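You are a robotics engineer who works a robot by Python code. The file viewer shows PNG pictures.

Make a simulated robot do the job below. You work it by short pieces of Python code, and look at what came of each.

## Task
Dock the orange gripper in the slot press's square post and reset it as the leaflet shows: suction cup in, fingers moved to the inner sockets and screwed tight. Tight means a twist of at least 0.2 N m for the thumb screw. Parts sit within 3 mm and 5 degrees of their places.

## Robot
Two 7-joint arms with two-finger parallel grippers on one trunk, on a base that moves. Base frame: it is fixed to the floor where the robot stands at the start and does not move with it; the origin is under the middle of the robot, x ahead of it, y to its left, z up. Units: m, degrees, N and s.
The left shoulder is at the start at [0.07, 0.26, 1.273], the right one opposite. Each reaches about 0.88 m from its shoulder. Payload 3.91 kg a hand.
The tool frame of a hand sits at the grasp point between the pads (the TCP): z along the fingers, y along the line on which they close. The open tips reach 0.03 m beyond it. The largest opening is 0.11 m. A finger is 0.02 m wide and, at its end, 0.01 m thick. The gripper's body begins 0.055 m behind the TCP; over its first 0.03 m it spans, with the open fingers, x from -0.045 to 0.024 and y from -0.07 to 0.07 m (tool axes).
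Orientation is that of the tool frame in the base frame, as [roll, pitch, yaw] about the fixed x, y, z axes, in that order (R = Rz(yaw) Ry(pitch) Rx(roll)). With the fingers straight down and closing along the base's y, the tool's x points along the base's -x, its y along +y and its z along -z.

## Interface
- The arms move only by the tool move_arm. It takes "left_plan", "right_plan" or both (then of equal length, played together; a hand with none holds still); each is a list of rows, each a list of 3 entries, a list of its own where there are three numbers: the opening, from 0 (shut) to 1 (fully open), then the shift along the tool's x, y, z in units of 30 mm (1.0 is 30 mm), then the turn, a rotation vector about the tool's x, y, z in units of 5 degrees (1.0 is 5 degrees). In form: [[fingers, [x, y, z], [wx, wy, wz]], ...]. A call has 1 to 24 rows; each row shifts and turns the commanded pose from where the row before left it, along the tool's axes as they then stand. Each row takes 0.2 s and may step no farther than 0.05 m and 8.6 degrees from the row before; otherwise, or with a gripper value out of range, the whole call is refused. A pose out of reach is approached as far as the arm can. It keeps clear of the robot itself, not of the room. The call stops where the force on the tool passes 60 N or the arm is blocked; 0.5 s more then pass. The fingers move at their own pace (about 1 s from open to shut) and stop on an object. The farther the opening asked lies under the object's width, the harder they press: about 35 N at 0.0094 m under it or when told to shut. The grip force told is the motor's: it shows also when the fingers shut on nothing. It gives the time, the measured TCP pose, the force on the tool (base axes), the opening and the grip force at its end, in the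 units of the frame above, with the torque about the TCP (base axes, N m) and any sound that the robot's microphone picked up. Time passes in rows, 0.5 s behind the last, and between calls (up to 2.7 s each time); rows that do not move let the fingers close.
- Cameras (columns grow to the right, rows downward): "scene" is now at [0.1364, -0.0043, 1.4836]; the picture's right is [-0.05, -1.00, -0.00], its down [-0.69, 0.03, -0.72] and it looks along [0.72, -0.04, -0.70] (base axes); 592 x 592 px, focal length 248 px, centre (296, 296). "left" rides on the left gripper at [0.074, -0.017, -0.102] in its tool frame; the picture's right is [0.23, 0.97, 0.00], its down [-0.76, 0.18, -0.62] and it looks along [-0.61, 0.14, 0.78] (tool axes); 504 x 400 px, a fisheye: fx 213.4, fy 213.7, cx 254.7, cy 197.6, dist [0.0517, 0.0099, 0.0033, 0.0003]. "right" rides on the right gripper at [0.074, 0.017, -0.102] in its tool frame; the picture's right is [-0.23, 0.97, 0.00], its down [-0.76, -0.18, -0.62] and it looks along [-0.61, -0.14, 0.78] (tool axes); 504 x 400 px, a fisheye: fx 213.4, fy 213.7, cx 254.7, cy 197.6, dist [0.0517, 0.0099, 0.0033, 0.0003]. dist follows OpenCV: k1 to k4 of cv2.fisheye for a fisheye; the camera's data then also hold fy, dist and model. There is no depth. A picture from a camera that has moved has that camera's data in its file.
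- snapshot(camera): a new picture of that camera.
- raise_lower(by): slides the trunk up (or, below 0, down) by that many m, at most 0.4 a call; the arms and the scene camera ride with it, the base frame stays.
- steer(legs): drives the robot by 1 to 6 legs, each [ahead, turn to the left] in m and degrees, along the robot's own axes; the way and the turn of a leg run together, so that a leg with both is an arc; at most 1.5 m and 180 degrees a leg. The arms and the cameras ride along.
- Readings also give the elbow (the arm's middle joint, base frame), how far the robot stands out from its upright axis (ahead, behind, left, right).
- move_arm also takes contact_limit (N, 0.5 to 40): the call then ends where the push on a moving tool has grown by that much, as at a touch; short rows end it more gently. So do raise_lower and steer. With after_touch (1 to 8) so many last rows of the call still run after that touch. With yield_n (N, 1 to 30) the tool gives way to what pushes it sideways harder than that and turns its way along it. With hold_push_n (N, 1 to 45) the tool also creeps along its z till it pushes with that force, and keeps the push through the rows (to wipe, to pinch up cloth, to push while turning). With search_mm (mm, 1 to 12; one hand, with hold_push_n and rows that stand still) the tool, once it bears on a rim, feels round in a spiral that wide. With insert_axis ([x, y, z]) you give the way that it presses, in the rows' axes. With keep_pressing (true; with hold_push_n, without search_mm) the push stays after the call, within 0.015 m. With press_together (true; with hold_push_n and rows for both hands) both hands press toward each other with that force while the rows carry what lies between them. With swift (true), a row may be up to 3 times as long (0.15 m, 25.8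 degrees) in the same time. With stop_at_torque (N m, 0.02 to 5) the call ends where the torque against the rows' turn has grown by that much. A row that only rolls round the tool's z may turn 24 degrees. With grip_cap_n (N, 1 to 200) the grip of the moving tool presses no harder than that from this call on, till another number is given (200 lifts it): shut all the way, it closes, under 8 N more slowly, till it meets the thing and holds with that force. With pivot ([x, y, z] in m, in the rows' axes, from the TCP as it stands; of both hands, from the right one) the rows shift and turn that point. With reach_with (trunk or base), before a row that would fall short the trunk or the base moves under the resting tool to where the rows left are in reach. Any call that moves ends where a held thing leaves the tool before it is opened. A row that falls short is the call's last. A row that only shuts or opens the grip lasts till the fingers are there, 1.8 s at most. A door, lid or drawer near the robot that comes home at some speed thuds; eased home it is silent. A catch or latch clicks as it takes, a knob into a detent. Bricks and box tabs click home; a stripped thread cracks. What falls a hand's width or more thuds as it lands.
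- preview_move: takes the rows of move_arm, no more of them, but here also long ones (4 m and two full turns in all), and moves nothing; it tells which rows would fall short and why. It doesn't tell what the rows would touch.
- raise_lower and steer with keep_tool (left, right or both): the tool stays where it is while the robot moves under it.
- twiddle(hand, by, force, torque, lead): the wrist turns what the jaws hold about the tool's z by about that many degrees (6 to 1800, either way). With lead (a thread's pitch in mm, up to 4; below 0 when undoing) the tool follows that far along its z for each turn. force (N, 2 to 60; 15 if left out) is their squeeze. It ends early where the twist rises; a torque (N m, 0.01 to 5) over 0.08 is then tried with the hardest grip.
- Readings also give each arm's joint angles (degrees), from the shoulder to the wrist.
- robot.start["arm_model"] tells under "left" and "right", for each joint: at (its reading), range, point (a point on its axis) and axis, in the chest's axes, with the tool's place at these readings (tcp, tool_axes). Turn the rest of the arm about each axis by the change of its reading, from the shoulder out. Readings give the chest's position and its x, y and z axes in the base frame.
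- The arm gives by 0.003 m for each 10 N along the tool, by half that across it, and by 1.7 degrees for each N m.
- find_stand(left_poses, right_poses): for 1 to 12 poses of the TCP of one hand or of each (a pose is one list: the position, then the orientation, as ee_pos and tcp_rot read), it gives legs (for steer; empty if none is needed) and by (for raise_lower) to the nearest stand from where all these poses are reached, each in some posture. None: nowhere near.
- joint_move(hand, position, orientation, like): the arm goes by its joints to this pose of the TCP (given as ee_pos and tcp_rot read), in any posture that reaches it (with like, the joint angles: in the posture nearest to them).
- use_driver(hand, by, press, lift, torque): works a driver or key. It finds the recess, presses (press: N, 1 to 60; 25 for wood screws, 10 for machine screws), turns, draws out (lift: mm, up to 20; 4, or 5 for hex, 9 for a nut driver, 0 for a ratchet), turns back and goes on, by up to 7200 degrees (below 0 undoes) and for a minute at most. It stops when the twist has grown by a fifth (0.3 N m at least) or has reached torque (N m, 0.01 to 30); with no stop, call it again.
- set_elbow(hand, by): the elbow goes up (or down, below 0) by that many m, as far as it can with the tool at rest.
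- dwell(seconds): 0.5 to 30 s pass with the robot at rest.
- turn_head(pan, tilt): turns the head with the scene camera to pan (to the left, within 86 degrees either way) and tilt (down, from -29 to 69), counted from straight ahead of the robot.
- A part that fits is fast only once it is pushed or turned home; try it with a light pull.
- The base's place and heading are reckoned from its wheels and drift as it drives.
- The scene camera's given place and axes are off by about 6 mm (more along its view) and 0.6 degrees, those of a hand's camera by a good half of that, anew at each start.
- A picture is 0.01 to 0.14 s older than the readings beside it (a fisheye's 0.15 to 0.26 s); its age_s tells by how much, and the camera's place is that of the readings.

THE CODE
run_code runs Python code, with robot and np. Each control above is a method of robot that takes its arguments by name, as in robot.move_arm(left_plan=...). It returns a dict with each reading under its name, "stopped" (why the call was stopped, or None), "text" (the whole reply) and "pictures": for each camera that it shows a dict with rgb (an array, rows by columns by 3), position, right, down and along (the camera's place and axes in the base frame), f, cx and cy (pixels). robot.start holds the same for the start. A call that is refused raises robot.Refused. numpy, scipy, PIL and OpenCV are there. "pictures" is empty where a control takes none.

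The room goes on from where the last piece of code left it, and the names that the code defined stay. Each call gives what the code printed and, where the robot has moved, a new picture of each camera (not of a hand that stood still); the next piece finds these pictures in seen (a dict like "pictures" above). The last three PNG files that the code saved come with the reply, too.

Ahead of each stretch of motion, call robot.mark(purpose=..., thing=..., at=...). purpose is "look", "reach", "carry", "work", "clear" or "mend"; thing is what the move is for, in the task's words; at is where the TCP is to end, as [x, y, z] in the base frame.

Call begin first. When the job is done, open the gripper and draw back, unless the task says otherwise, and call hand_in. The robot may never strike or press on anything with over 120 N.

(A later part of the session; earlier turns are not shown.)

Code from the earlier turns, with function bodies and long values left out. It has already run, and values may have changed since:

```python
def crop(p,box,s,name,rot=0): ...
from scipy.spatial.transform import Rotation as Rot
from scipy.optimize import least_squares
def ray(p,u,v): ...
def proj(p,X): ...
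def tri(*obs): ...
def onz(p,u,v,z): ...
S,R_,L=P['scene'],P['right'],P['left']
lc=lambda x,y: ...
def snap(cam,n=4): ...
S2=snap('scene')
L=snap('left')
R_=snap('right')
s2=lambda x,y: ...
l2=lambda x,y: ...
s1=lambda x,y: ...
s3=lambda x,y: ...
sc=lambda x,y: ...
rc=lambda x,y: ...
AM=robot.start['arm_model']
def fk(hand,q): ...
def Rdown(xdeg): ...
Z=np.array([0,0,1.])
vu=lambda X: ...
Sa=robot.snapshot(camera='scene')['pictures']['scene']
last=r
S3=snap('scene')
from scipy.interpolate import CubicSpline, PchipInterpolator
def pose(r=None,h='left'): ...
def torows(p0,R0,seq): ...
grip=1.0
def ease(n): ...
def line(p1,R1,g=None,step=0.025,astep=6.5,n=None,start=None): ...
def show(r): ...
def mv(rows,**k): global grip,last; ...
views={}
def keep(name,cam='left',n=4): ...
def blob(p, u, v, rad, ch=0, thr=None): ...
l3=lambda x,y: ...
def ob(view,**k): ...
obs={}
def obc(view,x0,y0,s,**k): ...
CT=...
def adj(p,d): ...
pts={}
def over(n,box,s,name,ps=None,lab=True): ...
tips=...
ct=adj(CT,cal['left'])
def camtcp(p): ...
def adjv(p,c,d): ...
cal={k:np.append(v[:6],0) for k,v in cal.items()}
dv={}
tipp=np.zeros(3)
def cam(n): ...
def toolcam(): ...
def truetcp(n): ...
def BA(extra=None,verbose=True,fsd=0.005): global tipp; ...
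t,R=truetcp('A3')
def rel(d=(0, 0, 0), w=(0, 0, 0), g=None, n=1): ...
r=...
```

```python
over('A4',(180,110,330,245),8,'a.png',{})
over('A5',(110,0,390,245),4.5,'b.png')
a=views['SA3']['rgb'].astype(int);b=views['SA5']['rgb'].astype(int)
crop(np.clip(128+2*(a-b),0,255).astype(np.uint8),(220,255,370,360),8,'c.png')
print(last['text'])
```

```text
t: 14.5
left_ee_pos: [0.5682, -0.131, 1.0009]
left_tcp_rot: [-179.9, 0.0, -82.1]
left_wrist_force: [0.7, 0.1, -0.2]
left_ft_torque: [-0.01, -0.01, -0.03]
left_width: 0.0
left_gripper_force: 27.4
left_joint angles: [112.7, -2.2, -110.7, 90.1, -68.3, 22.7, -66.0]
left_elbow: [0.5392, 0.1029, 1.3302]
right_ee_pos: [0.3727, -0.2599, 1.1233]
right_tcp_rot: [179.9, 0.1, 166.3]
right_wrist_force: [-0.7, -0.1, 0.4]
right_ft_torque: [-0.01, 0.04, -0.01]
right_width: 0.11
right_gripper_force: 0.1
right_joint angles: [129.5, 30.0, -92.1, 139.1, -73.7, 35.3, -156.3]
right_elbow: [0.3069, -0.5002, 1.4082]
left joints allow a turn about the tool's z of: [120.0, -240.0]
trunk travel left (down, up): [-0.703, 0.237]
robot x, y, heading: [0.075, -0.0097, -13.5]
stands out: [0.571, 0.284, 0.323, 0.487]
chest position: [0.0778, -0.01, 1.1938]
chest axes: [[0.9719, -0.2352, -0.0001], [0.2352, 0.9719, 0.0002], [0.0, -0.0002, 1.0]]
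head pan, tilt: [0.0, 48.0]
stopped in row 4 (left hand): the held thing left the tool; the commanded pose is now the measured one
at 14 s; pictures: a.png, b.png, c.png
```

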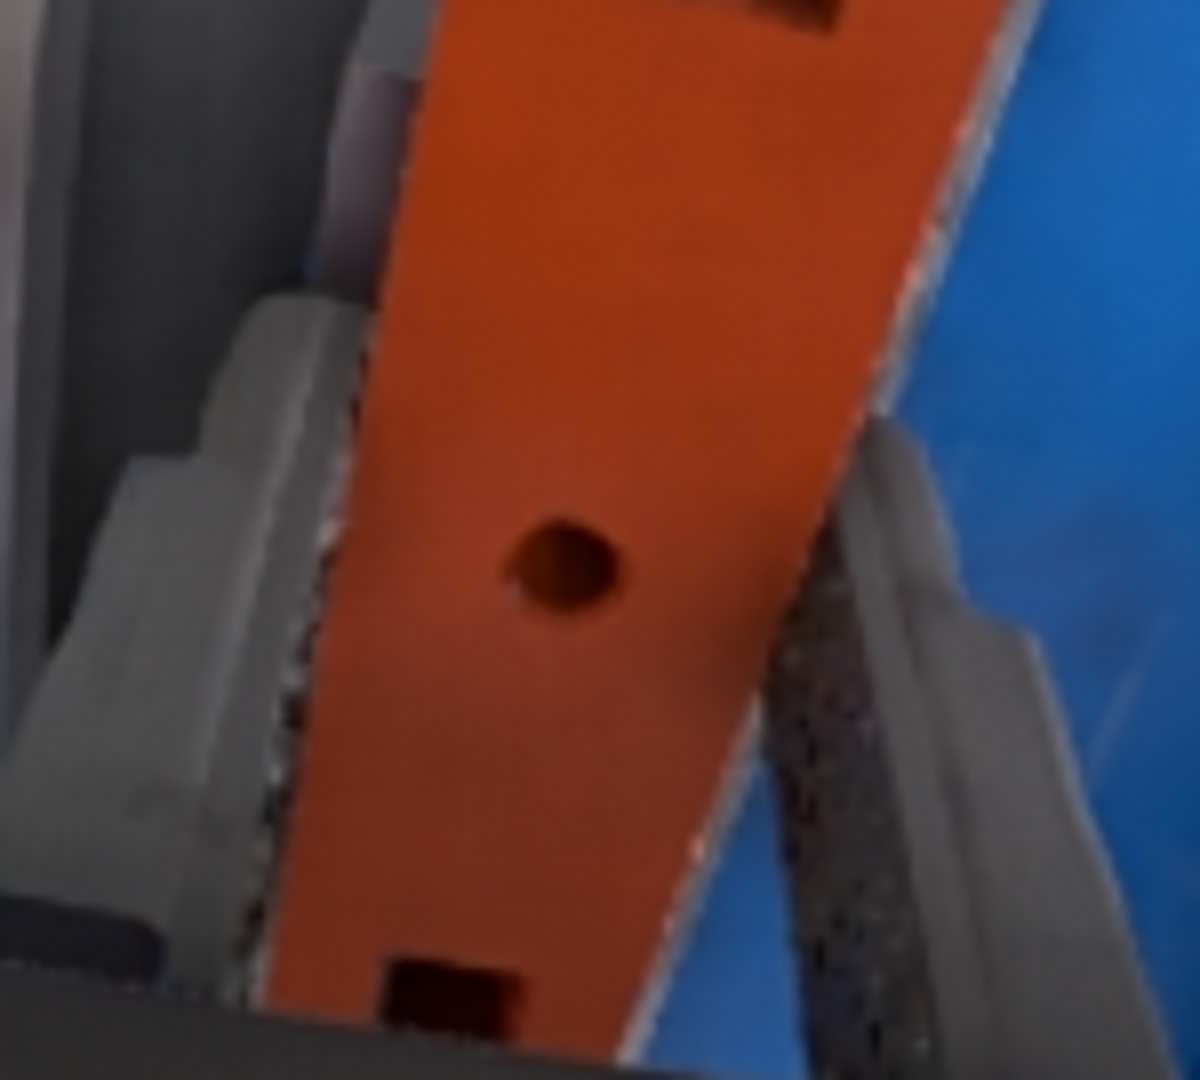

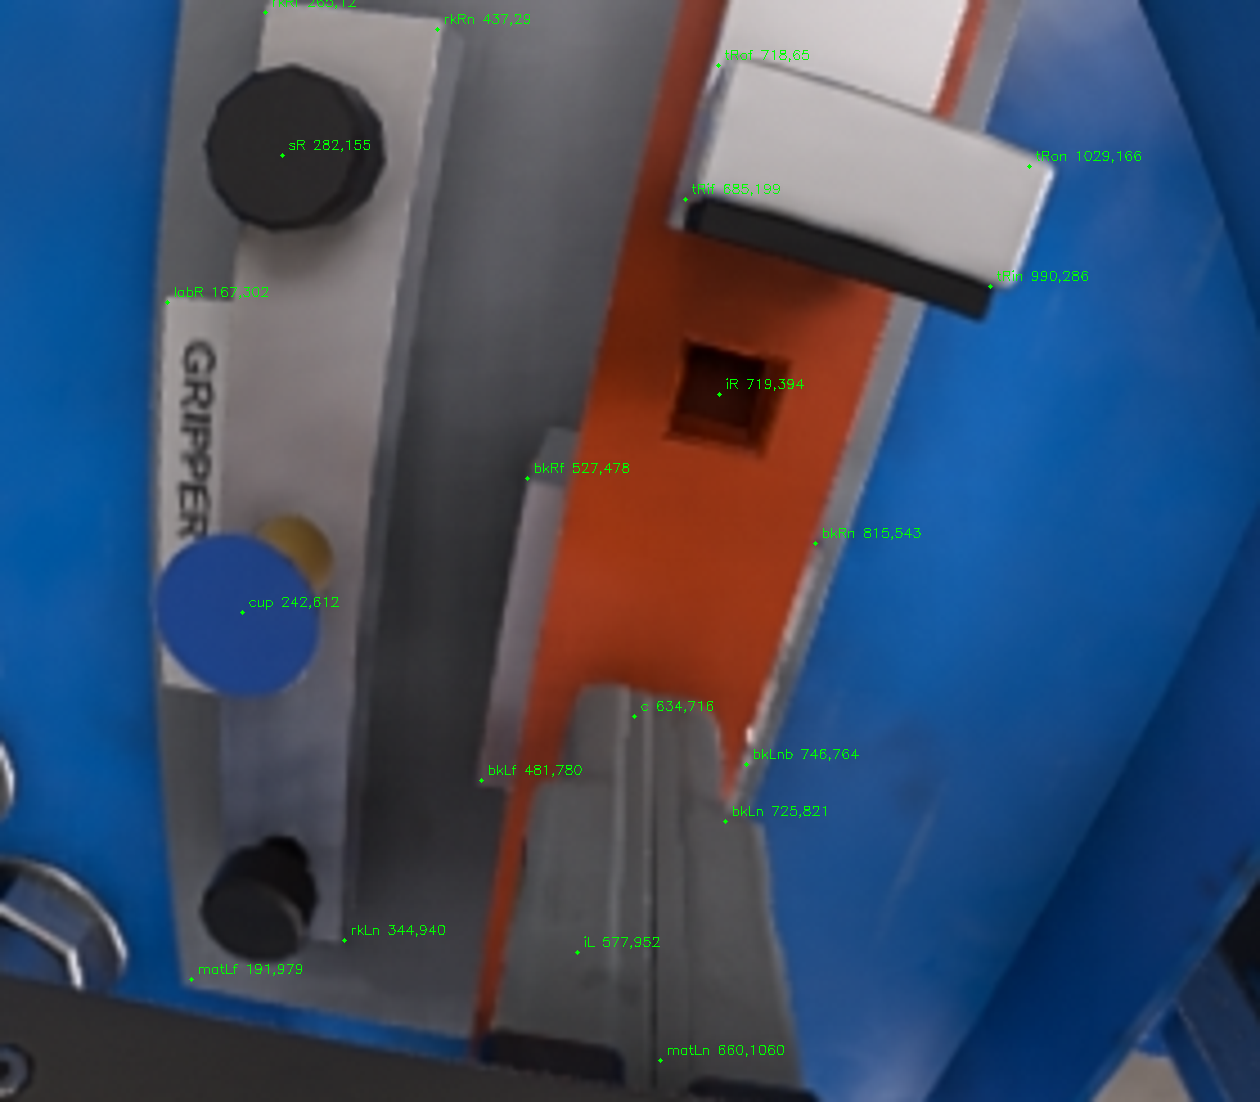

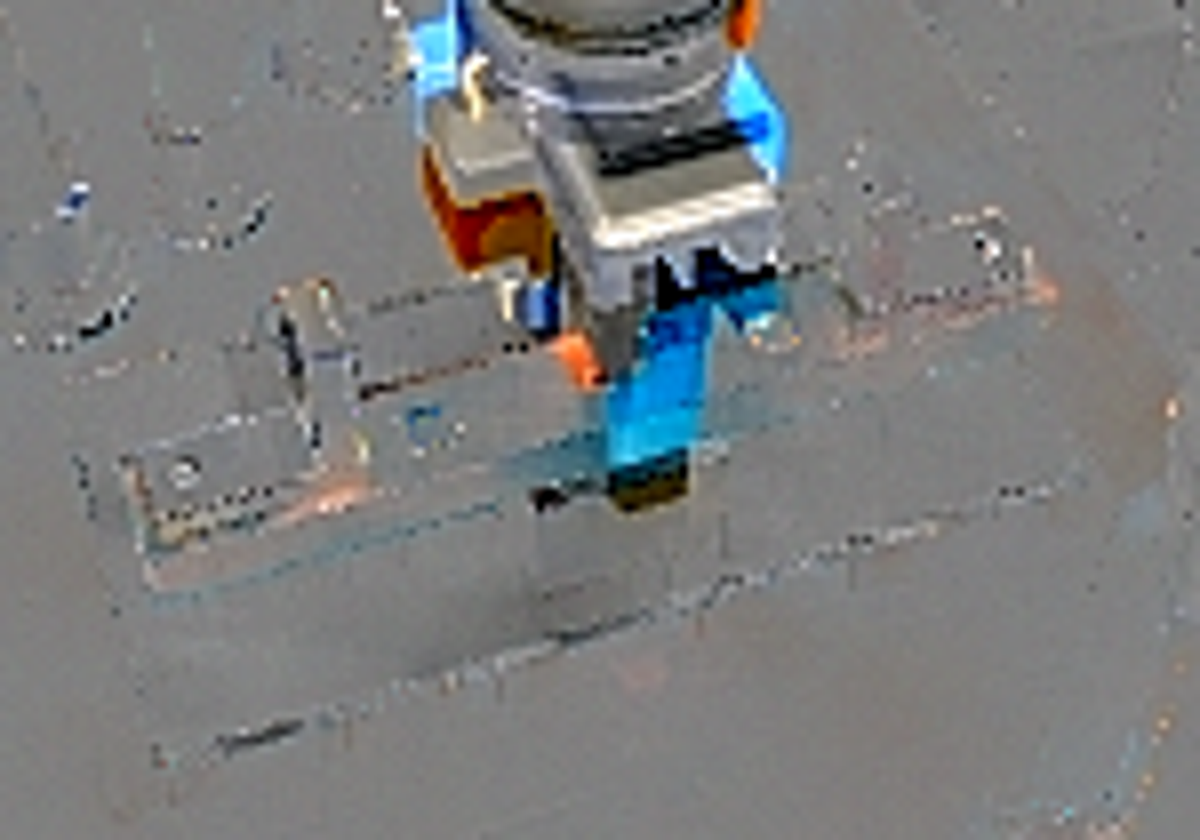

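```python
tc=toolcam()
def onplane(p,u,v,ax,val):
    o,d=ray(p,u,v); return o+d*(val-o[ax])/d[ax]
a4=lambda x,y:(180+x/8-.5,110+y/8-.5)
for q in [(838,480),(762,680),(868,415)]:
    print(onplane(tc,*a4(*q),1,0.0185),onplane(tc,*a4(*q),0,0.0097 if q[1]<600 else -0.0097))
for z in (0.0135,0.02,0.025):
    print(z,[onplane(tc,*a4(*q),2,z) for q in [(440,5),(270,990),(1005,5),(618,1050),(563,567)]])
print(robot.start['text'][-300:])
```

```text
[0.0114 0.0185 0.0135] [0.0097 0.0194 0.0165]
[-0.0091  0.0185  0.0142] [-0.0097  0.0187  0.015 ]
[0.0181 0.0185 0.0119] [0.0097 0.0236 0.0287]
0.0135 [array([ 0.0405, -0.0178,  0.0135]), array([-0.0567, -0.0177,  0.0135]), array([0.0496, 0.0184, 0.0135]), array([-0.0574,  0.0178,  0.0135]), array([-0.0014, -0.0002,  0.0135])]
0.02 [array([ 0.0386, -0.018 ,  0.02  ]), array([-0.0643, -0.0178,  0.02  ]), array([0.0483, 0.0203, 0.02  ]), array([-0.065 ,  0.0197,  0.02  ]), array([-0.0057,  0.0007,  0.02  ])]
0.025 [array([ 0.0372, -0.0181,  0.025 ]), array([-0.0701, -0.018 ,  0.025 ]), array([0.0472, 0.0218, 0.025 ]), array([-0.0709,  0.0212,  0.025 ]), array([-0.009 ,  0.0013,  0.025 ])]
3345, -0.4241, 1.4903]
trunk travel left (down, up): [-0.783, 0.157]
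robot x, y, heading: [0.0067, 0.001, 0.3]
stands out: [0.457, 0.284, 0.382, 0.487]
chest position: [0.0004, -0.0004, 1.2728]
chest axes: [[1.0, 0.0, -0.0001], [0.0, 1.0, 0.0001], [0.0001, -0.0001, 1.0]]
head pan, tilt: [-2.8, 44.1]
at 14 s; pictures: none, as the robot has not moved
```

```python
robot.mark(purpose="mend",thing="orange gripper",at=[0.5685,-0.1316,0.9715])
p0,R0=pose()
d=R0.T@(np.array([0.5684,-0.1313,0.9715])-p0)
r=mv(rel(g=0.48)+rel(d,(0,0,-0.2),g=0.48,n=3))
r=mv(rel(g=0.0)+rel(g=0.0,n=3))
keep('A6')
r=mv(rel((0,0,-0.004),n=2)+rel(n=3))
keep('A7');keep('SA7','scene')
over('A6',(180,0,390,245),4,'a.png',{});over('A7',(180,0,390,245),4,'b.png',{})
```

```text
t 16.4 stop None | pos [0.5685, -0.1316, 0.9699] rot [-179.9, 0.0, -82.1] F [-0.3, -0.1, -0.9] T [0.02, -0.01, -0.01] w 0.0525 gf 0.1
   q [109.7, -2.6, -112.0, 90.0, -67.0, 19.6, -65.7] elbow [0.5443, 0.0963, 1.3093] chest [0.078, -0.0099, 1.1938]
   >> left joints allow a turn about the tool's z of: [120.0, -240.0]
t 17.5 stop None | pos [0.5685, -0.1317, 0.9699] rot [-179.9, 0.0, -82.1] F [-0.4, 0.2, 0.2] T [0.04, -0.02, -0.24] w 0.0496 gf 34.9
   q [109.6, -2.6, -112.1, 89.9, -67.0, 19.7, -65.8] elbow [0.5452, 0.0992, 1.3099] chest [0.0778, -0.0099, 1.1938]
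   >> left joints allow a turn about the tool's z of: [120.0, -240.0]
t 18.4 stop stopped in row 4 (left hand): the held thing left the tool; the commanded pose is now the measured one | pos [0.5669, -0.132, 0.9752] rot [180.0, -0.1, -81.9] F [0.2, 0.3, 2.3] T [0.08, -0.05, 0.04] w 0.0356 gf 35.6
   q [110.1, -2.5, -111.7, 90.0, -67.3, 20.1, -65.6] elbow [0.5444, 0.1014, 1.3123] chest [0.0779, -0.0099, 1.1939]
   >> left joints allow a turn about the tool's z of: [120.0, -240.0]
   >> stopped in row 4 (left hand): the held thing left the tool; the commanded pose is now the measured one
at 18 s; pictures: scene, left, a.png, b.png
```

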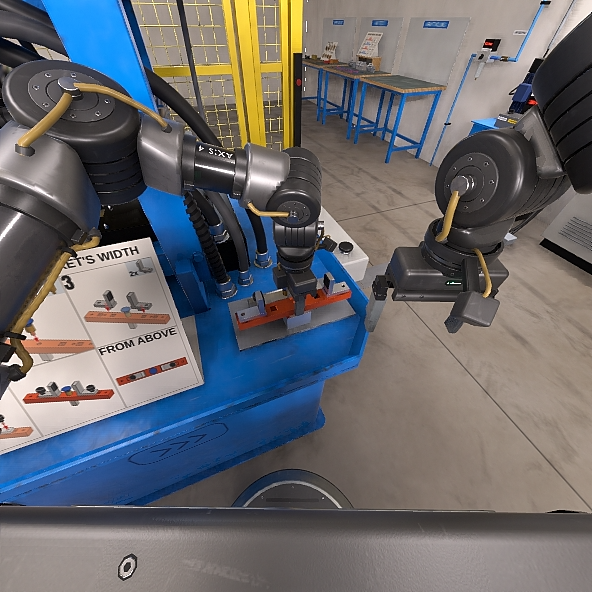

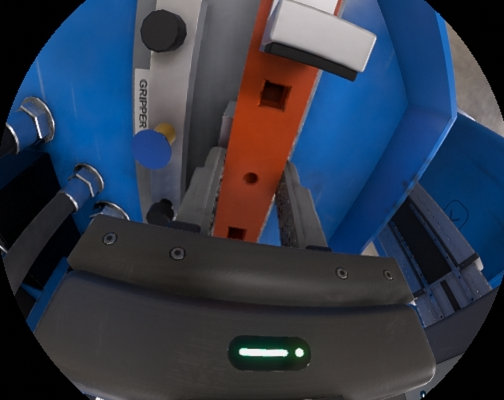

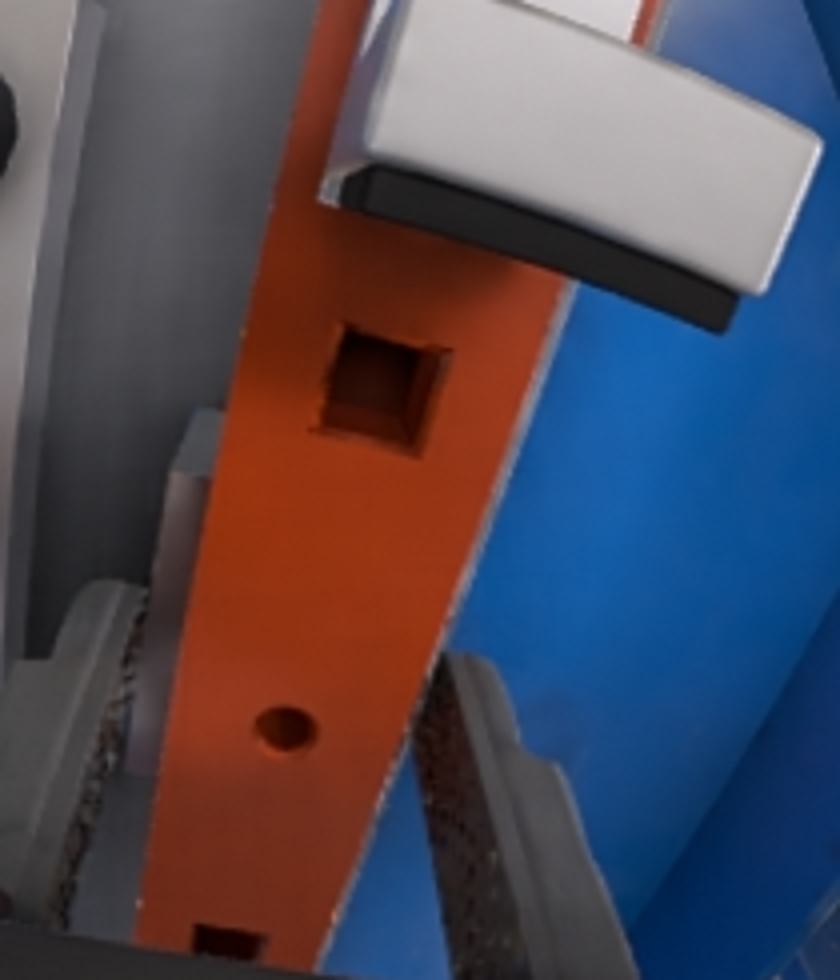

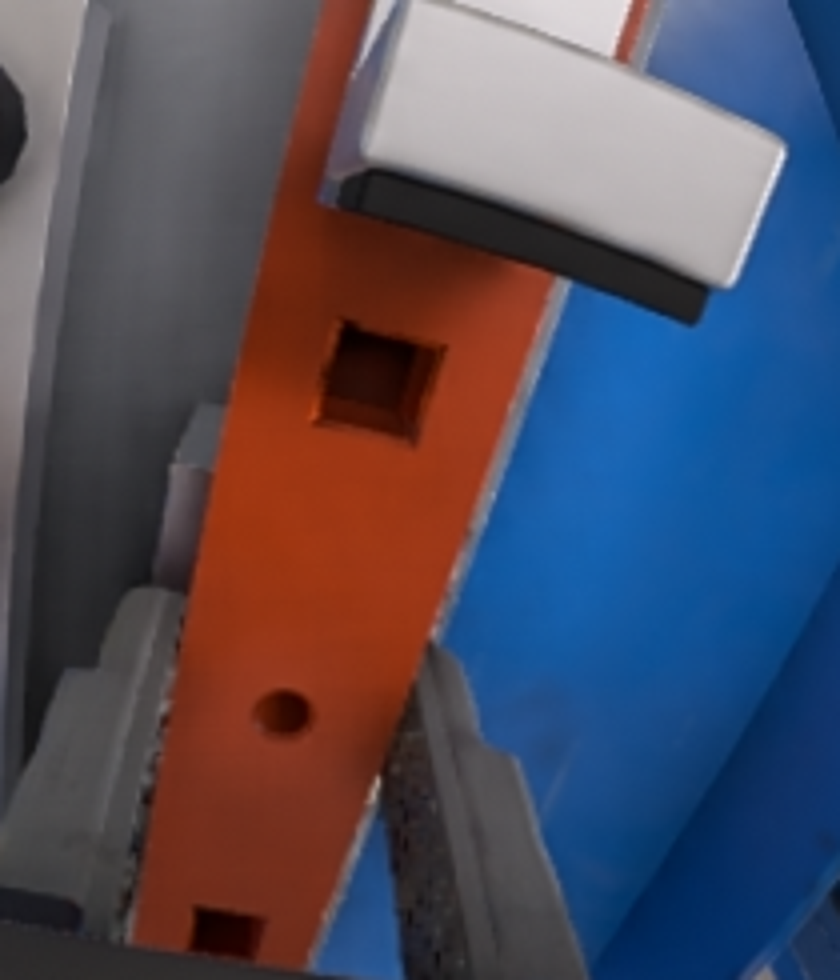

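```python
r=mv(rel((0,0,-0.004),n=2)+rel(n=3))
keep('A8')
over('A8',(180,0,390,245),4,'b.png',{})
for n in('A7','A8'): print(blob(views[n],251,178,12),blob(views[n],273,94,20))
```

```text
t 19.5 stop None | pos [0.5676, -0.1317, 0.9772] rot [179.8, 0.0, -81.9] F [-1.0, 0.1, -6.9] T [-0.03, -0.02, -0.04] w 0.0356 gf 35.3
   q [110.2, -2.5, -111.6, 90.0, -67.4, 20.4, -65.6] elbow [0.5431, 0.1003, 1.3112] chest [0.0786, -0.0097, 1.1935]
   >> left joints allow a turn about the tool's z of: [120.0, -240.0]
(np.float64(250.82572342210108), np.float64(178.1582354791361)) (np.float64(273.6351581746862), np.float64(93.08370398469316))
(np.float64(250.83240960675636), np.float64(178.15281076801267)) (np.float64(273.7494515979799), np.float64(93.34564651682794))
at 20 s; pictures: scene, b.png
```

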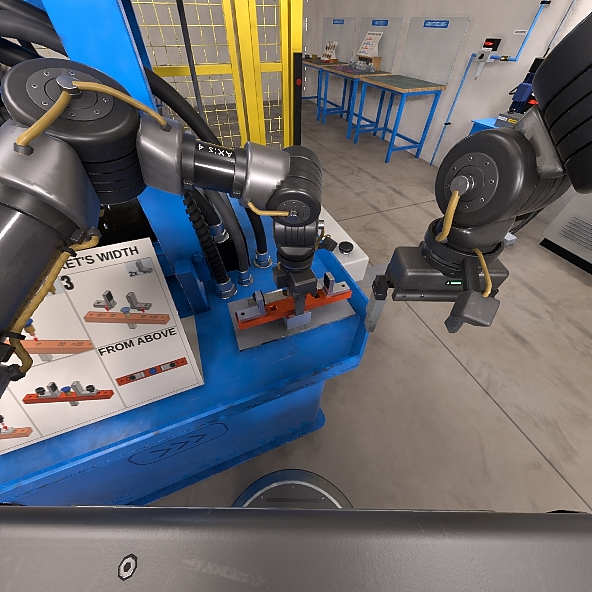

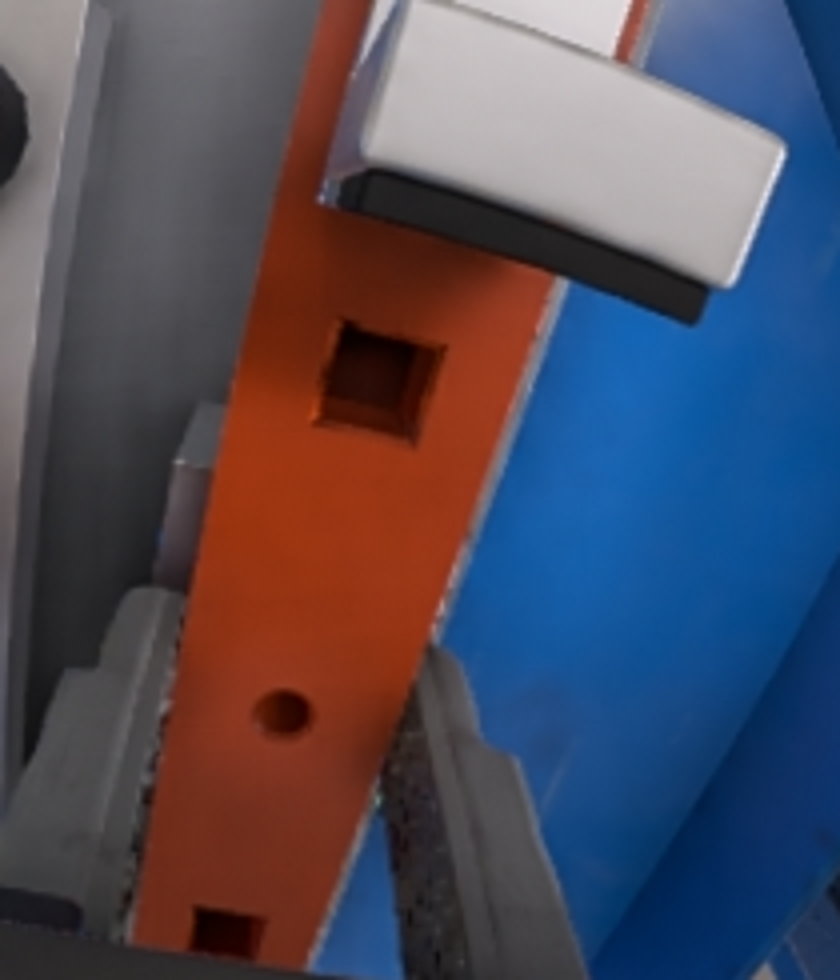

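```python
robot.mark(purpose="carry",thing="orange gripper",at=[0.43,0.70,1.06])
for i,dz in enumerate((0.006,0.008,0.008)):
    r=mv(rel((0,0,-dz),n=3))
    p=snap('left',1); b=blob(p,251,178,12); print(b,blob(p,273,94,20))
    if np.linalg.norm(np.array(r['left_wrist_force'])-[0,0,-7])>4 or r['stopped'] or abs(b[1]-178.15)>0.5: break
```

```text
t 20.6 stop None | pos [0.5662, -0.1306, 0.9848] rot [179.8, 0.0, -81.9] F [-0.6, -0.6, -7.2] T [0.0, -0.01, -0.01] w 0.0356 gf 35.0
   q [111.0, -2.4, -111.2, 90.0, -67.9, 21.2, -65.7] elbow [0.5414, 0.0999, 1.3191] chest [0.0785, -0.0097, 1.1935]
   >> left joints allow a turn about the tool's z of: [120.0, -240.0]
(np.float64(250.7517622071406), np.float64(178.1947081916015)) (np.float64(273.64670367197255), np.float64(92.9740010166592))
t 21.6 stop None | pos [0.567, -0.1312, 0.9927] rot [179.8, 0.0, -81.9] F [0.2, -0.5, -7.4] T [-0.02, 0.01, 0.01] w 0.0356 gf 35.2
   q [111.8, -2.3, -110.7, 89.9, -68.3, 22.0, -65.9] elbow [0.5398, 0.1004, 1.3241] chest [0.0786, -0.0097, 1.1935]
   >> left joints allow a turn about the tool's z of: [120.0, -240.0]
(np.float64(250.80053321606243), np.float64(178.25278289310944)) (np.float64(273.2944745197688), np.float64(92.03850495482297))
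t 22.5 stop None | pos [0.5668, -0.1309, 1.0018] rot [179.8, 0.0, -81.9] F [-0.3, 0.2, -7.2] T [0.0, 0.0, -0.01] w 0.0356 gf 35.1
   q [112.7, -2.2, -110.3, 89.8, -68.8, 22.9, -66.1] elbow [0.5389, 0.1028, 1.3315] chest [0.0785, -0.0098, 1.1935]
   >> left joints allow a turn about the tool's z of: [120.0, -240.0]
(np.float64(250.84422219218817), np.float64(178.12731450195975)) (np.float64(272.55752473254347), np.float64(90.99281749683654))
at 23 s; pictures: scene, left
```

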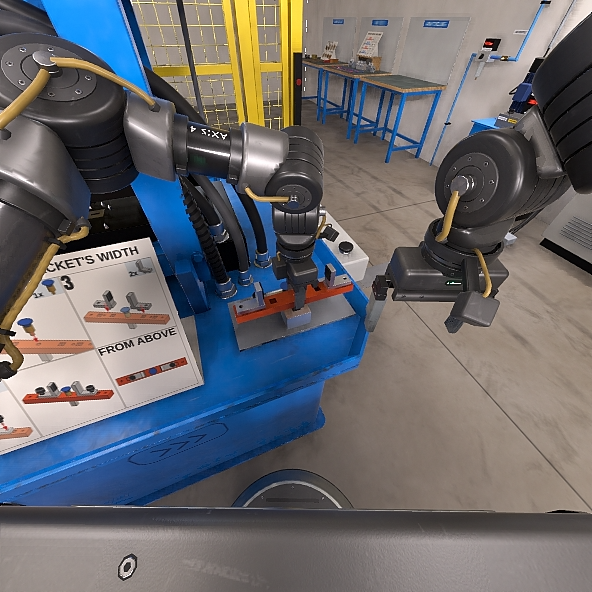

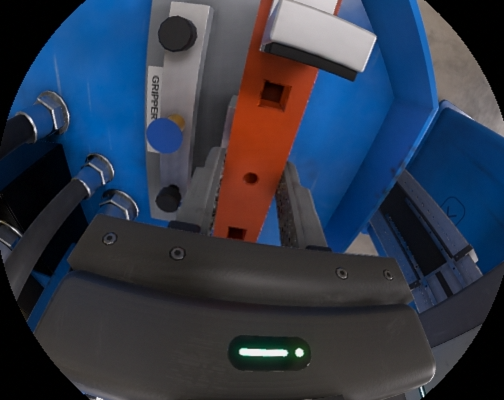

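```python
keep('A9');keep('SA9','scene');keep('RA9','right')
Z6=np.zeros(6)
Sc,S2c,Sac,S3c=[adjv(p,cal['scene'],Z6) for p in (S,S2,Sa,S3)]; Lc=adjv(L,cal['left'],Z6)
s2=lambda x,y:(S2c,200+x/6-.5,240+y/6-.5)
l2=lambda x,y:(Lc,500-x/12-.5,260-y/12-.5)
s1=lambda x,y:(Sc,x/4.5-.5,250+y/4.5-.5)
lc=lambda x,y:(Lc,504-x/4.5-.5,330-y/4.5-.5)
print('bolt FR',tri(s2(298,393),l2(861,513),s1(105,538)))
print('bolt NR',tri(s2(196,468),l2(692,764),s1(8,680)))
print('plate FR',tri(s2(328,398),l2(932,487),s1(152,518)))
print('top FR',tri(s2(258,245),l2(572,207)))
print('leaflet TL',tri(s2(515,75),s1(95,130),lc(338,118)))
print('leaflet BL',tri(s2(342,636),s1(305,702),lc(420,680)),onz(*lc(420,680),0.897))
print('leaflet BR',onz(S3c,204,383,0.897),onz(Sac,328,420,0.897),onz(*lc(1173,758),0.897),onz(cam('L3'),315,137.5,0.897))
print('leaflet TR',tri((S3c,150,237.5),(R_,200+985/4,80+712/4)),onz(S3c,150,237.5,1.17))
print('mat L0 vs now',onz(Lc,220-130/8-.5,250-572/8-.5,0.898),pts['matLn'],onz(Lc,220-110/8-.5,250-192/8-.5,0.898),pts['matLf'])
for z in (1.02,1.03): print(z,onz(*l2(410,311),z),onz(*l2(410,428),z))
for z in (0.905,0.91): print(onz(*l2(683,742),z))
over('SA9',(220,255,370,360),8,'b.png',{})
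```

```text
bolt FR (array([0.4836, 0.6634, 0.9059]), [0.0036, 0.0018, 0.0028])
bolt NR (array([0.4013, 0.6476, 0.9089]), [0.0027, 0.0017, 0.0015])
plate FR (array([0.4992, 0.6535, 0.8998]), [0.0028, 0.0011, 0.0031])
top FR (array([0.4702, 0.6639, 1.0225]), [0.0024, 0.0024])
leaflet TL (array([0.539 , 0.5258, 1.155 ]), [0.0024, 0.0018, 0.001])
leaflet BL (array([0.3886, 0.4987, 0.8997]), [0.0034, 0.0006, 0.0028]) [0.3867 0.4998 0.897 ]
leaflet BR [0.4472 0.0872 0.897 ] [0.4513 0.0892 0.897 ] [0.4483 0.0871 0.897 ] [0.4479 0.0878 0.897 ]
leaflet TR (array([0.6079, 0.1155, 1.1465]), [0.0007, 0.0007]) [0.5687 0.1005 1.17  ]
mat L0 vs now [0.5077 0.0104 0.898 ] [0.5083 0.0102 0.8978] [0.6566 0.0287 0.898 ] [0.6556 0.0307 0.8986]
1.02 [0.4316 0.6924 1.02  ] [0.4014 0.6477 1.02  ]
1.03 [0.4241 0.6684 1.03  ] [0.3951 0.6255 1.03  ]
[0.4059 0.6621 0.905 ]
[0.4036 0.6541 0.91  ]
at 23 s; pictures: b.png
```

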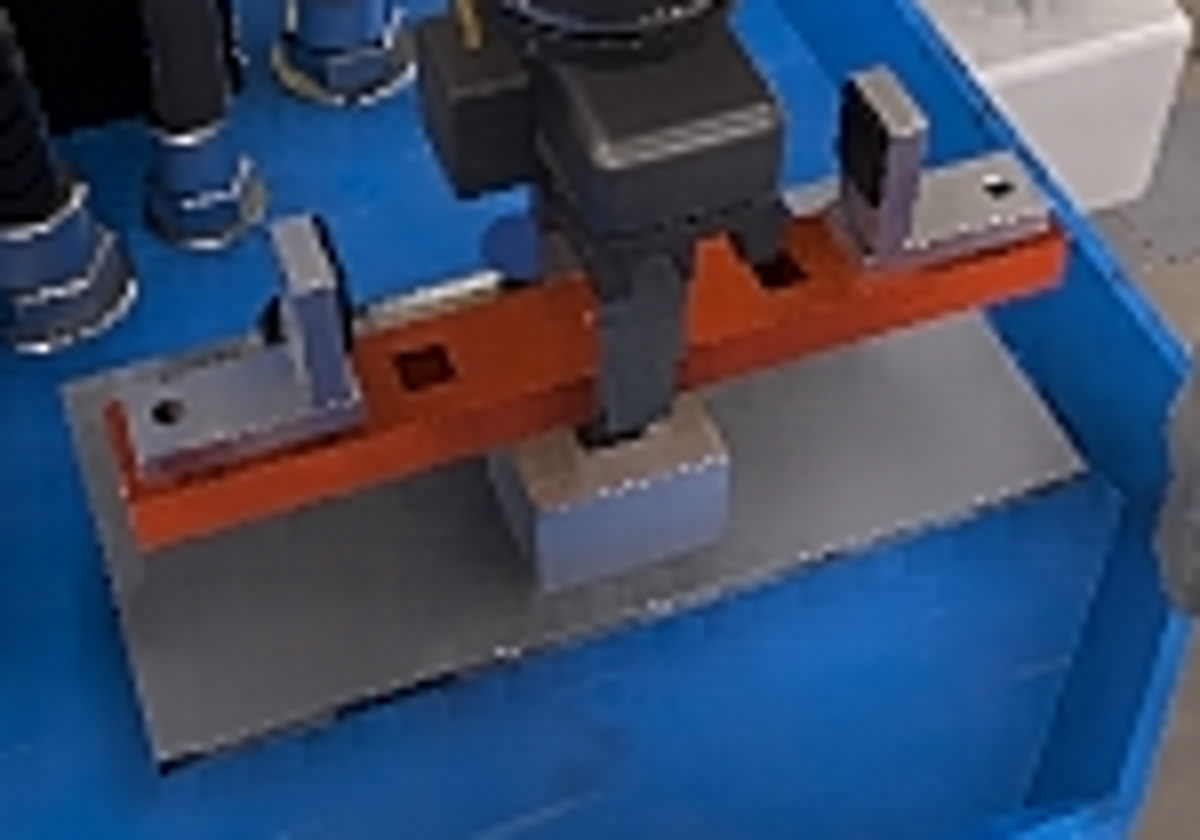

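```python
th=np.radians(8.4); V=np.array([np.cos(th),np.sin(th),0]); U=np.array([-np.sin(th),np.cos(th),0])
W=lambda v,u,z:v*V+u*U+z*Z
def path(wps,R1,g=None,n=None,step=0.033,start=None,ramp=3,gs=None,rspan=(0,1)):
    p0,R0=start or pose(); g=grip if g is None else g
    Pw=np.array([p0]+[np.array(w,float) for w in wps]); s=np.r_[0,np.cumsum(np.linalg.norm(np.diff(Pw,axis=0),axis=1))]
    cs=PchipInterpolator(s,np.array([vu(x) for x in Pw])); ss=np.linspace(0,s[-1],600); Q=cs(ss); al=np.r_[0,np.cumsum(np.linalg.norm(np.diff(Q,axis=0),axis=1))]
    n=n or int(min(24,max(3,np.ceil(al[-1]/step)+2)))
    k=np.arange(n); w=np.minimum(1,np.minimum((k+1)/(ramp+1),(n-k)/(ramp+1))); f=np.cumsum(w)/w.sum()
    rv=Rot.from_matrix(R0.T@R1).as_rotvec()
    seq=[(W(*cs(np.interp(x*al[-1],al,ss))),R0@Rot.from_rotvec(rv*np.clip((x-rspan[0])/(rspan[1]-rspan[0]),0,1)).as_matrix(),gs(x) if gs else g) for x in f]
    print('len',al[-1].round(3),'rows',n,'max step',(w.max()/w.sum()*al[-1]).round(4))
    return torows(p0,R0,seq)
v0=vu(pose()[0]); print(v0)
r=mv(path([W(v0[0],v0[1],1.035),W(0.54,-0.195,1.10)],Rdown(-81.8),step=0.02))
keep('B1');keep('SB1','scene');keep('RB1','right')
print(blob(views['B1'],251,178,12))
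rows=path([W(0.535,-0.10,1.172),W(0.535,0.05,1.18),W(0.535,0.3,1.18),W(0.505,0.48,1.178),W(0.47,0.60,1.15)],Rdown(-81.8))
print(robot.preview_move(left_plan=rows)['text'])
over('SB1',(215,220,375,360),8,'b.png',{}); over('RB1',(260,80,504,300),5,'a.png',{})
```

```text
[ 0.5416 -0.2123  1.0018]
len 0.101 rows 8 max step 0.0202
t 24.9 stop None | pos [0.5636, -0.1143, 1.0984] rot [179.8, 0.0, -81.9] F [1.0, -0.1, -7.5] T [0.0, 0.01, -0.01] w 0.0356 gf 34.7
   q [124.9, 0.3, -109.2, 91.2, -70.1, 34.7, -67.2] elbow [0.5079, 0.1294, 1.4008] chest [0.0786, -0.0096, 1.1935]
   >> left joints allow a turn about the tool's z of: [120.0, -240.0]
(np.float64(250.57154333660623), np.float64(178.41207712219938))
len 0.835 rows 24 max step 0.0398
left hand would fall short: row 13, 14, 15, 16, 17, 18, 19, 20, 21, 22, 23, 24 (row 13: joint 1, 5 at its end (1 is at the shoulder); short by 0.008 m and 0.0 degrees; another posture of the arm reaches the last pose; with reach_with the robot looks for a place from which the rows are in reach)
at 25 s; pictures: scene, left, b.png, a.png
```

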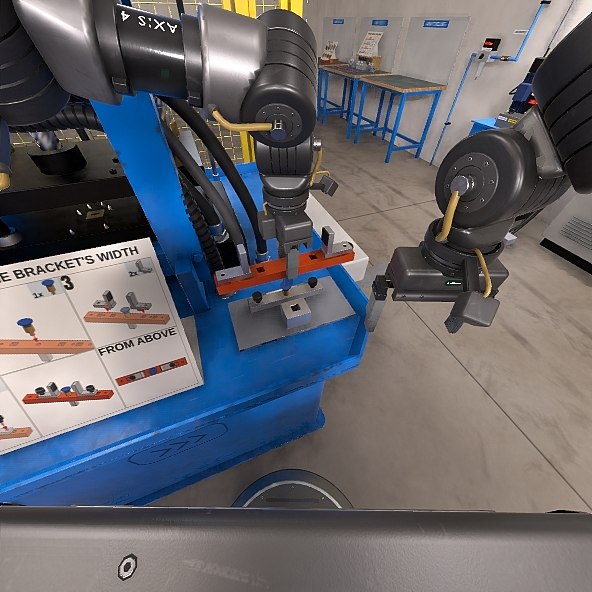

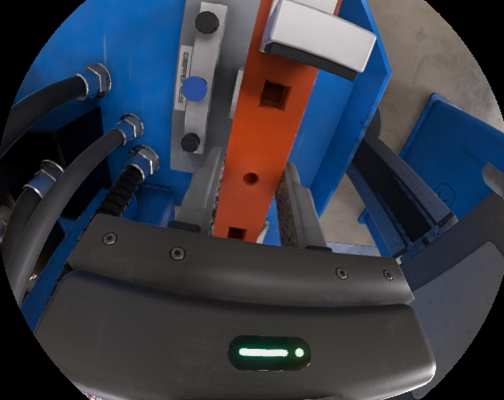

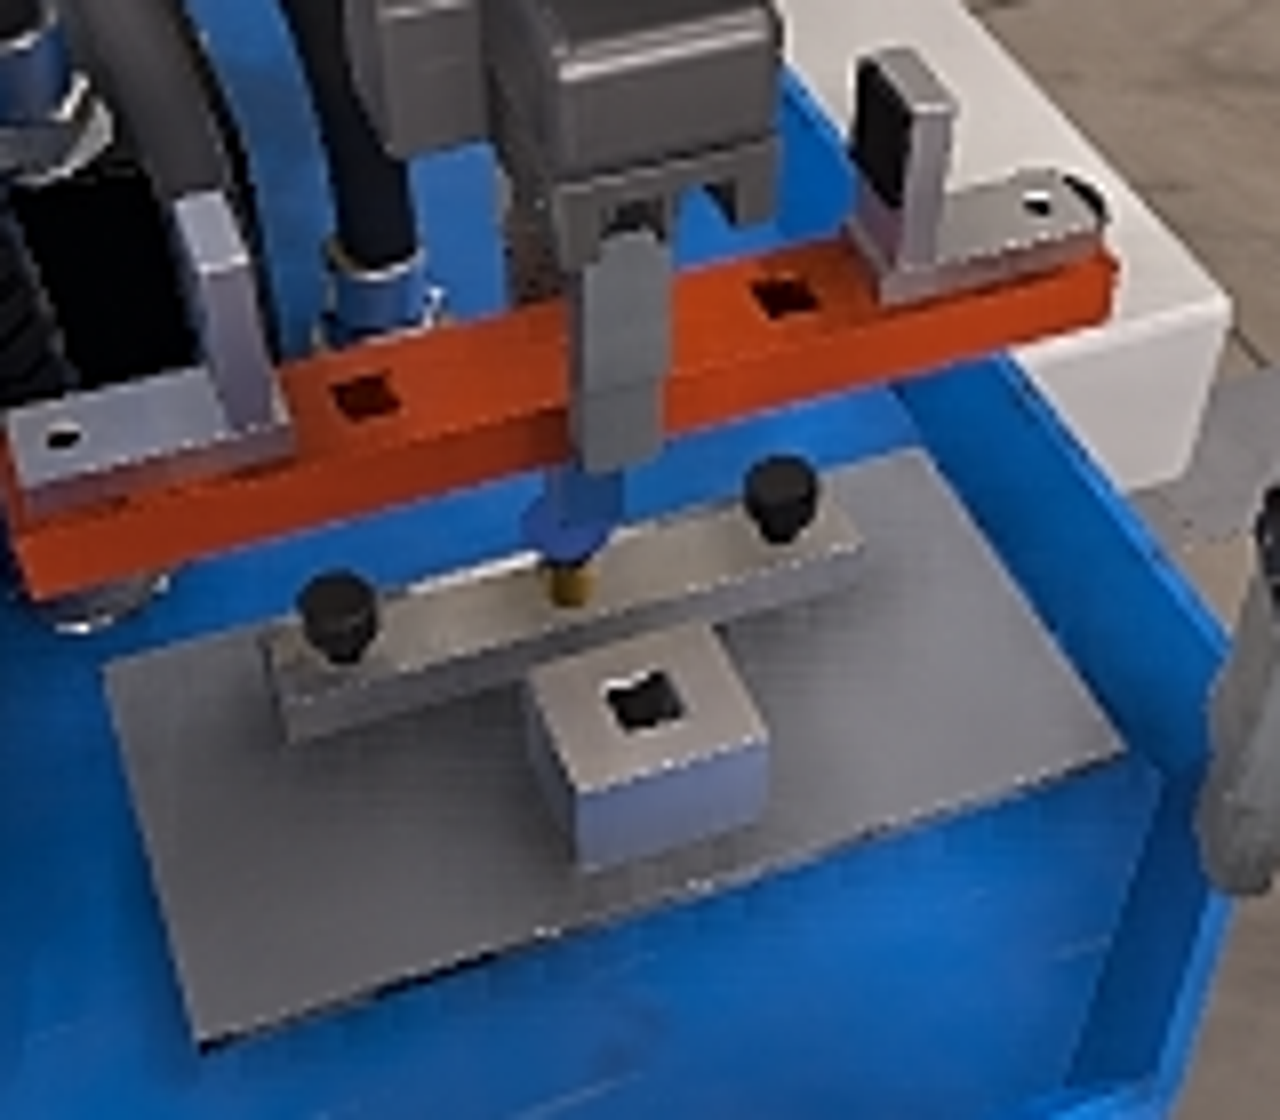

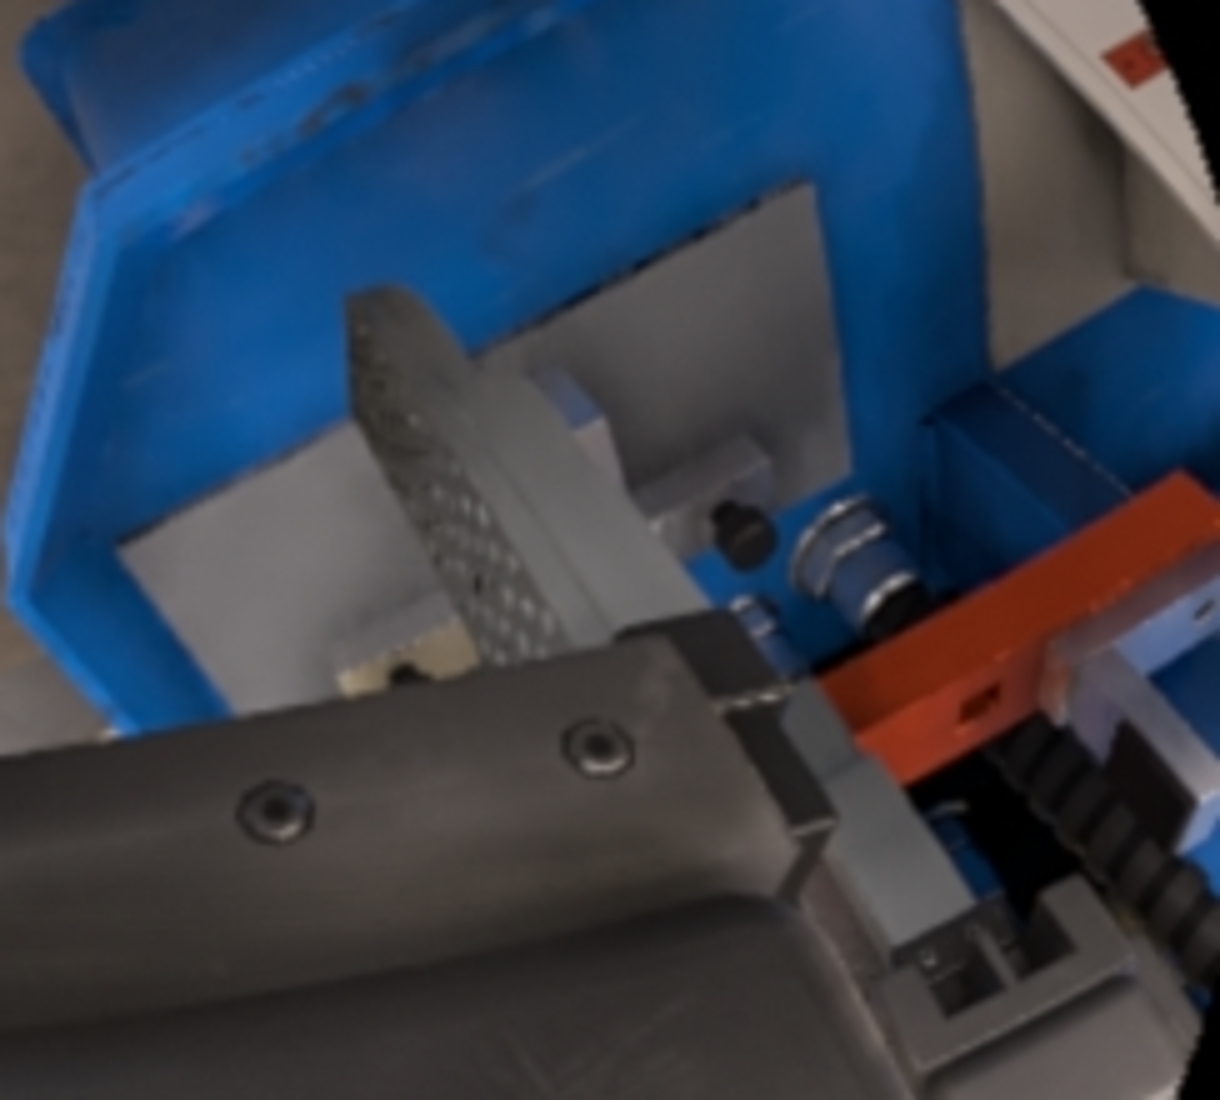

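```python
lo=np.array(AM['left']['range'])[:,0]; hi=np.array(AM['left']['range'])[:,1]
def chest(r=None,z=None):
    r=r or last; c=np.array(r['chest position']); 
    if z: c[2]=z
    return c,np.array(r['chest axes']).T
def fkw(q,ch):
    c,Rc=ch; P_,t,R=fk('left',q); return P_@Rc.T+c,Rc@t+c,Rc@R
def ik(p,R,ch,q0):
    def f(q):
        _,t,Rq=fkw(q,ch); m=(2*q-lo-hi)/(hi-lo)
        return np.r_[(t-p)*1000,Rot.from_matrix(R.T@Rq).as_rotvec()*300,0.6*m[:6]**6]
    s=least_squares(f,np.clip(q0,lo+.1,hi-.1),bounds=(lo,hi),max_nfev=60); return s.x,np.linalg.norm(s.fun[:6])
print(fkw(last['left_joint angles'],chest())[1])
wp=[(0.65,-0.288,0.96),(0.54,-0.195,1.10),(0.535,-0.10,1.17),(0.535,0.05,1.18),(0.535,0.18,1.18),(0.535,0.3,1.18),(0.505,0.48,1.178),(0.47,0.60,1.15),(0.527,0.622,1.06),(0.527,0.70,1.10)]
for zt in (1.194,1.27,1.33,1.39):
    ch=chest(z=zt); q=np.array(last['left_joint angles']); print('trunk',zt)
    for w in wp:
        q,e=ik(W(*w),Rdown(-81.8),ch,q); print('  ',w,q.round(0),round(e,1),'elbow',vu(fkw(q,ch)[0][3]).round(2))
for a,b in [((480,12),(780,270)),((545,37),(800,288)),((640,60),(905,303)),((865,195),(1143,430)),((325,15),(680,290))]:
    X,e=tri((Sc,a[0]/4,a[1]/4),(S2c,292+b[0]/4,b[1]/4)); print(vu(X),e)
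print(vu(tri((Sc,216,48.5),(S2c,577.5,107),(Sac,451,24))[0]),vu(tri((Sc,71,34),(S2c,426,95),(Sac,244,32))[0]),vu(tri((Sc,71,34),(S2c,426,95),(Sac,304,24))[0]))
```

```text
[ 0.5629 -0.1145  1.1004]
trunk 1.194
   (0.65, -0.288, 0.96) [ 104.  -22. -138.   40.  -61.   48.  -89.] 0.0 elbow [ 0.49 -0.08  1.25]
   (0.54, -0.195, 1.1) [ 129.   -1. -115.   93.  -62.   37.  -64.] 0.0 elbow [0.51 0.05 1.42]
   (0.535, -0.1, 1.17) [ 140.   13. -115.  107.  -63.   43.  -65.] 0.0 elbow [0.49 0.15 1.47]
   (0.535, 0.05, 1.18) [ 148.   34. -118.  125.  -69.   43.  -71.] 0.0 elbow [0.48 0.3  1.47]
   (0.535, 0.18, 1.18) [ 162.   50. -131.  131.  -79.   44.  -89.] 0.0 elbow [0.43 0.41 1.44]
   (0.535, 0.3, 1.18) [ 170.   55. -147.  128.  -84.   39. -105.] 53.1 elbow [0.41 0.45 1.42]
   (0.505, 0.48, 1.178) [ 170.   56. -147.  144.  -84.   34.  -93.] 219.5 elbow [0.41 0.45 1.41]
   (0.47, 0.6, 1.15) [ 170.   57. -147.  144.  -84.   37.  -93.] 331.4 elbow [0.41 0.45 1.41]
   (0.527, 0.622, 1.06) [ 135.   81. -147.   60.  -84.    6. -172.] 195.2 elbow [0.44 0.51 1.23]
   (0.527, 0.7, 1.1) [ 137.   80. -147.   50.  -84.    0. -172.] 233.8 elbow [0.45 0.51 1.24]
trunk 1.27
   (0.65, -0.288, 0.96) [  95.  -23. -141.   36.  -56.   44.  -87.] 0.0 elbow [ 0.49 -0.09  1.28]
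   (0.54, -0.195, 1.1) [ 119.   -1. -115.   95.  -62.   27.  -62.] 0.0 elbow [0.54 0.04 1.44]
   (0.535, -0.1, 1.17) [ 130.   13. -114.  112.  -62.   31.  -60.] 0.0 elbow [0.53 0.14 1.5 ]
   (0.535, 0.05, 1.18) [ 138.   35. -118.  131.  -66.   30.  -65.] 0.0 elbow [0.52 0.29 1.5 ]
   (0.535, 0.18, 1.18) [ 151.   54. -129.  139.  -75.   32.  -82.] 0.0 elbow [0.47 0.42 1.47]
   (0.535, 0.3, 1.18) [ 168.   64. -147.  138.  -84.   30.  -99.] 32.2 elbow [0.42 0.48 1.44]
   (0.505, 0.48, 1.178) [ 165.   62. -147.  144.  -84.   28.  -93.] 207.2 elbow [0.43 0.47 1.45]
   (0.47, 0.6, 1.15) [ 146.   67. -147.  144.  -84.   12.  -92.] 321.6 elbow [0.47 0.47 1.39]
   (0.527, 0.622, 1.06) [  20.  120.  -62.   90.  -51.   28. -169.] 0.0 elbow [0.32 0.53 1.43]
   (0.527, 0.7, 1.1) [   4.  122.  -67.   73.  -35.   47. -172.] 0.0 elbow [0.36 0.5  1.45]
trunk 1.33
   (0.65, -0.288, 0.96) [  90.  -23. -147.   36.  -47.   42.  -81.] 5.3 elbow [ 0.49 -0.09  1.3 ]
   (0.54, -0.195, 1.1) [ 111.   -1. -115.   95.  -63.   19.  -63.] 0.0 elbow [0.56 0.03 1.45]
   (0.535, -0.1, 1.17) [ 123.   13. -115.  114.  -62.   22.  -58.] 0.0 elbow [0.56 0.13 1.52]
   (0.535, 0.05, 1.18) [ 129.   35. -118.  134.  -65.   20.  -63.] 0.0 elbow [0.55 0.28 1.52]
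   (0.535, 0.18, 1.18) [ 141.   56. -129.  142.  -73.   20.  -79.] 0.0 elbow [0.5  0.41 1.5 ]
   (0.535, 0.3, 1.18) [ 159.   71. -147.  139.  -84.   20.  -99.] 22.8 elbow [0.44 0.49 1.45]
   (0.505, 0.48, 1.178) [ 139.   82. -147.  101.  -84.    7. -142.] 182.8 elbow [0.44 0.51 1.37]
   (0.47, 0.6, 1.15) [ 130.   87. -147.   67.  -84.    5. -172.] 201.9 elbow [0.42 0.53 1.33]
   (0.527, 0.622, 1.06) [  23.  114.  -68.   89.  -48.   23. -169.] 0.0 elbow [0.34 0.54 1.45]
   (0.527, 0.7, 1.1) [   6.  116.  -68.   73.  -35.   41. -172.] 0.0 elbow [0.37 0.52 1.47]
trunk 1.39
   (0.65, -0.288, 0.96) [  82.  -23. -147.   30.  -46.   38.  -85.] 15.9 elbow [ 0.49 -0.08  1.31]
   (0.54, -0.195, 1.1) [ 103.   -1. -116.   93.  -63.   12.  -65.] 0.0 elbow [0.57 0.02 1.46]
   (0.535, -0.1, 1.17) [ 114.   12. -116.  114.  -62.   14.  -58.] 0.0 elbow [0.58 0.11 1.53]
   (0.535, 0.05, 1.18) [ 119.   35. -119.  135.  -65.    9.  -62.] 0.0 elbow [0.58 0.26 1.54]
   (0.535, 0.18, 1.18) [ 128.   57. -128.  142.  -72.    8.  -79.] 0.0 elbow [0.53 0.41 1.51]
   (0.535, 0.3, 1.18) [ 151.   77. -147.  138.  -84.   10. -103.] 8.4 elbow [0.44 0.51 1.46]
   (0.505, 0.48, 1.178) [ 136.   88. -147.  102.  -84.    1. -145.] 144.4 elbow [0.42 0.53 1.39]
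   (0.47, 0.6, 1.15) [  36.  123.  -75.  103.  -51.   19. -168.] 0.0 elbow [0.27 0.54 1.54]
   (0.527, 0.622, 1.06) [  23.  108.  -73.   87.  -42.   19. -168.] 0.0 elbow [0.35 0.55 1.48]
   (0.527, 0.7, 1.1) [   7.  110.  -70.   70.  -33.   36. -172.] 0.0 elbow [0.37 0.53 1.49]
[0.7167 0.1193 1.5359] [0.0023, 0.0023]
[0.8206 0.1222 1.5382] [0.0018, 0.0018]
[0.7707 0.0774 1.5291] [0.0017, 0.0017]
[ 0.6725 -0.0076  1.49  ] [0.0014, 0.0014]
[0.5952 0.1297 1.5231] [0.0019, 0.0019]
[ 0.6804 -0.0065  1.4901] [0.4614 0.1275 1.483 ] [0.698  0.1939 1.5027]
at 25 s; pictures: none, as the robot has not moved
```

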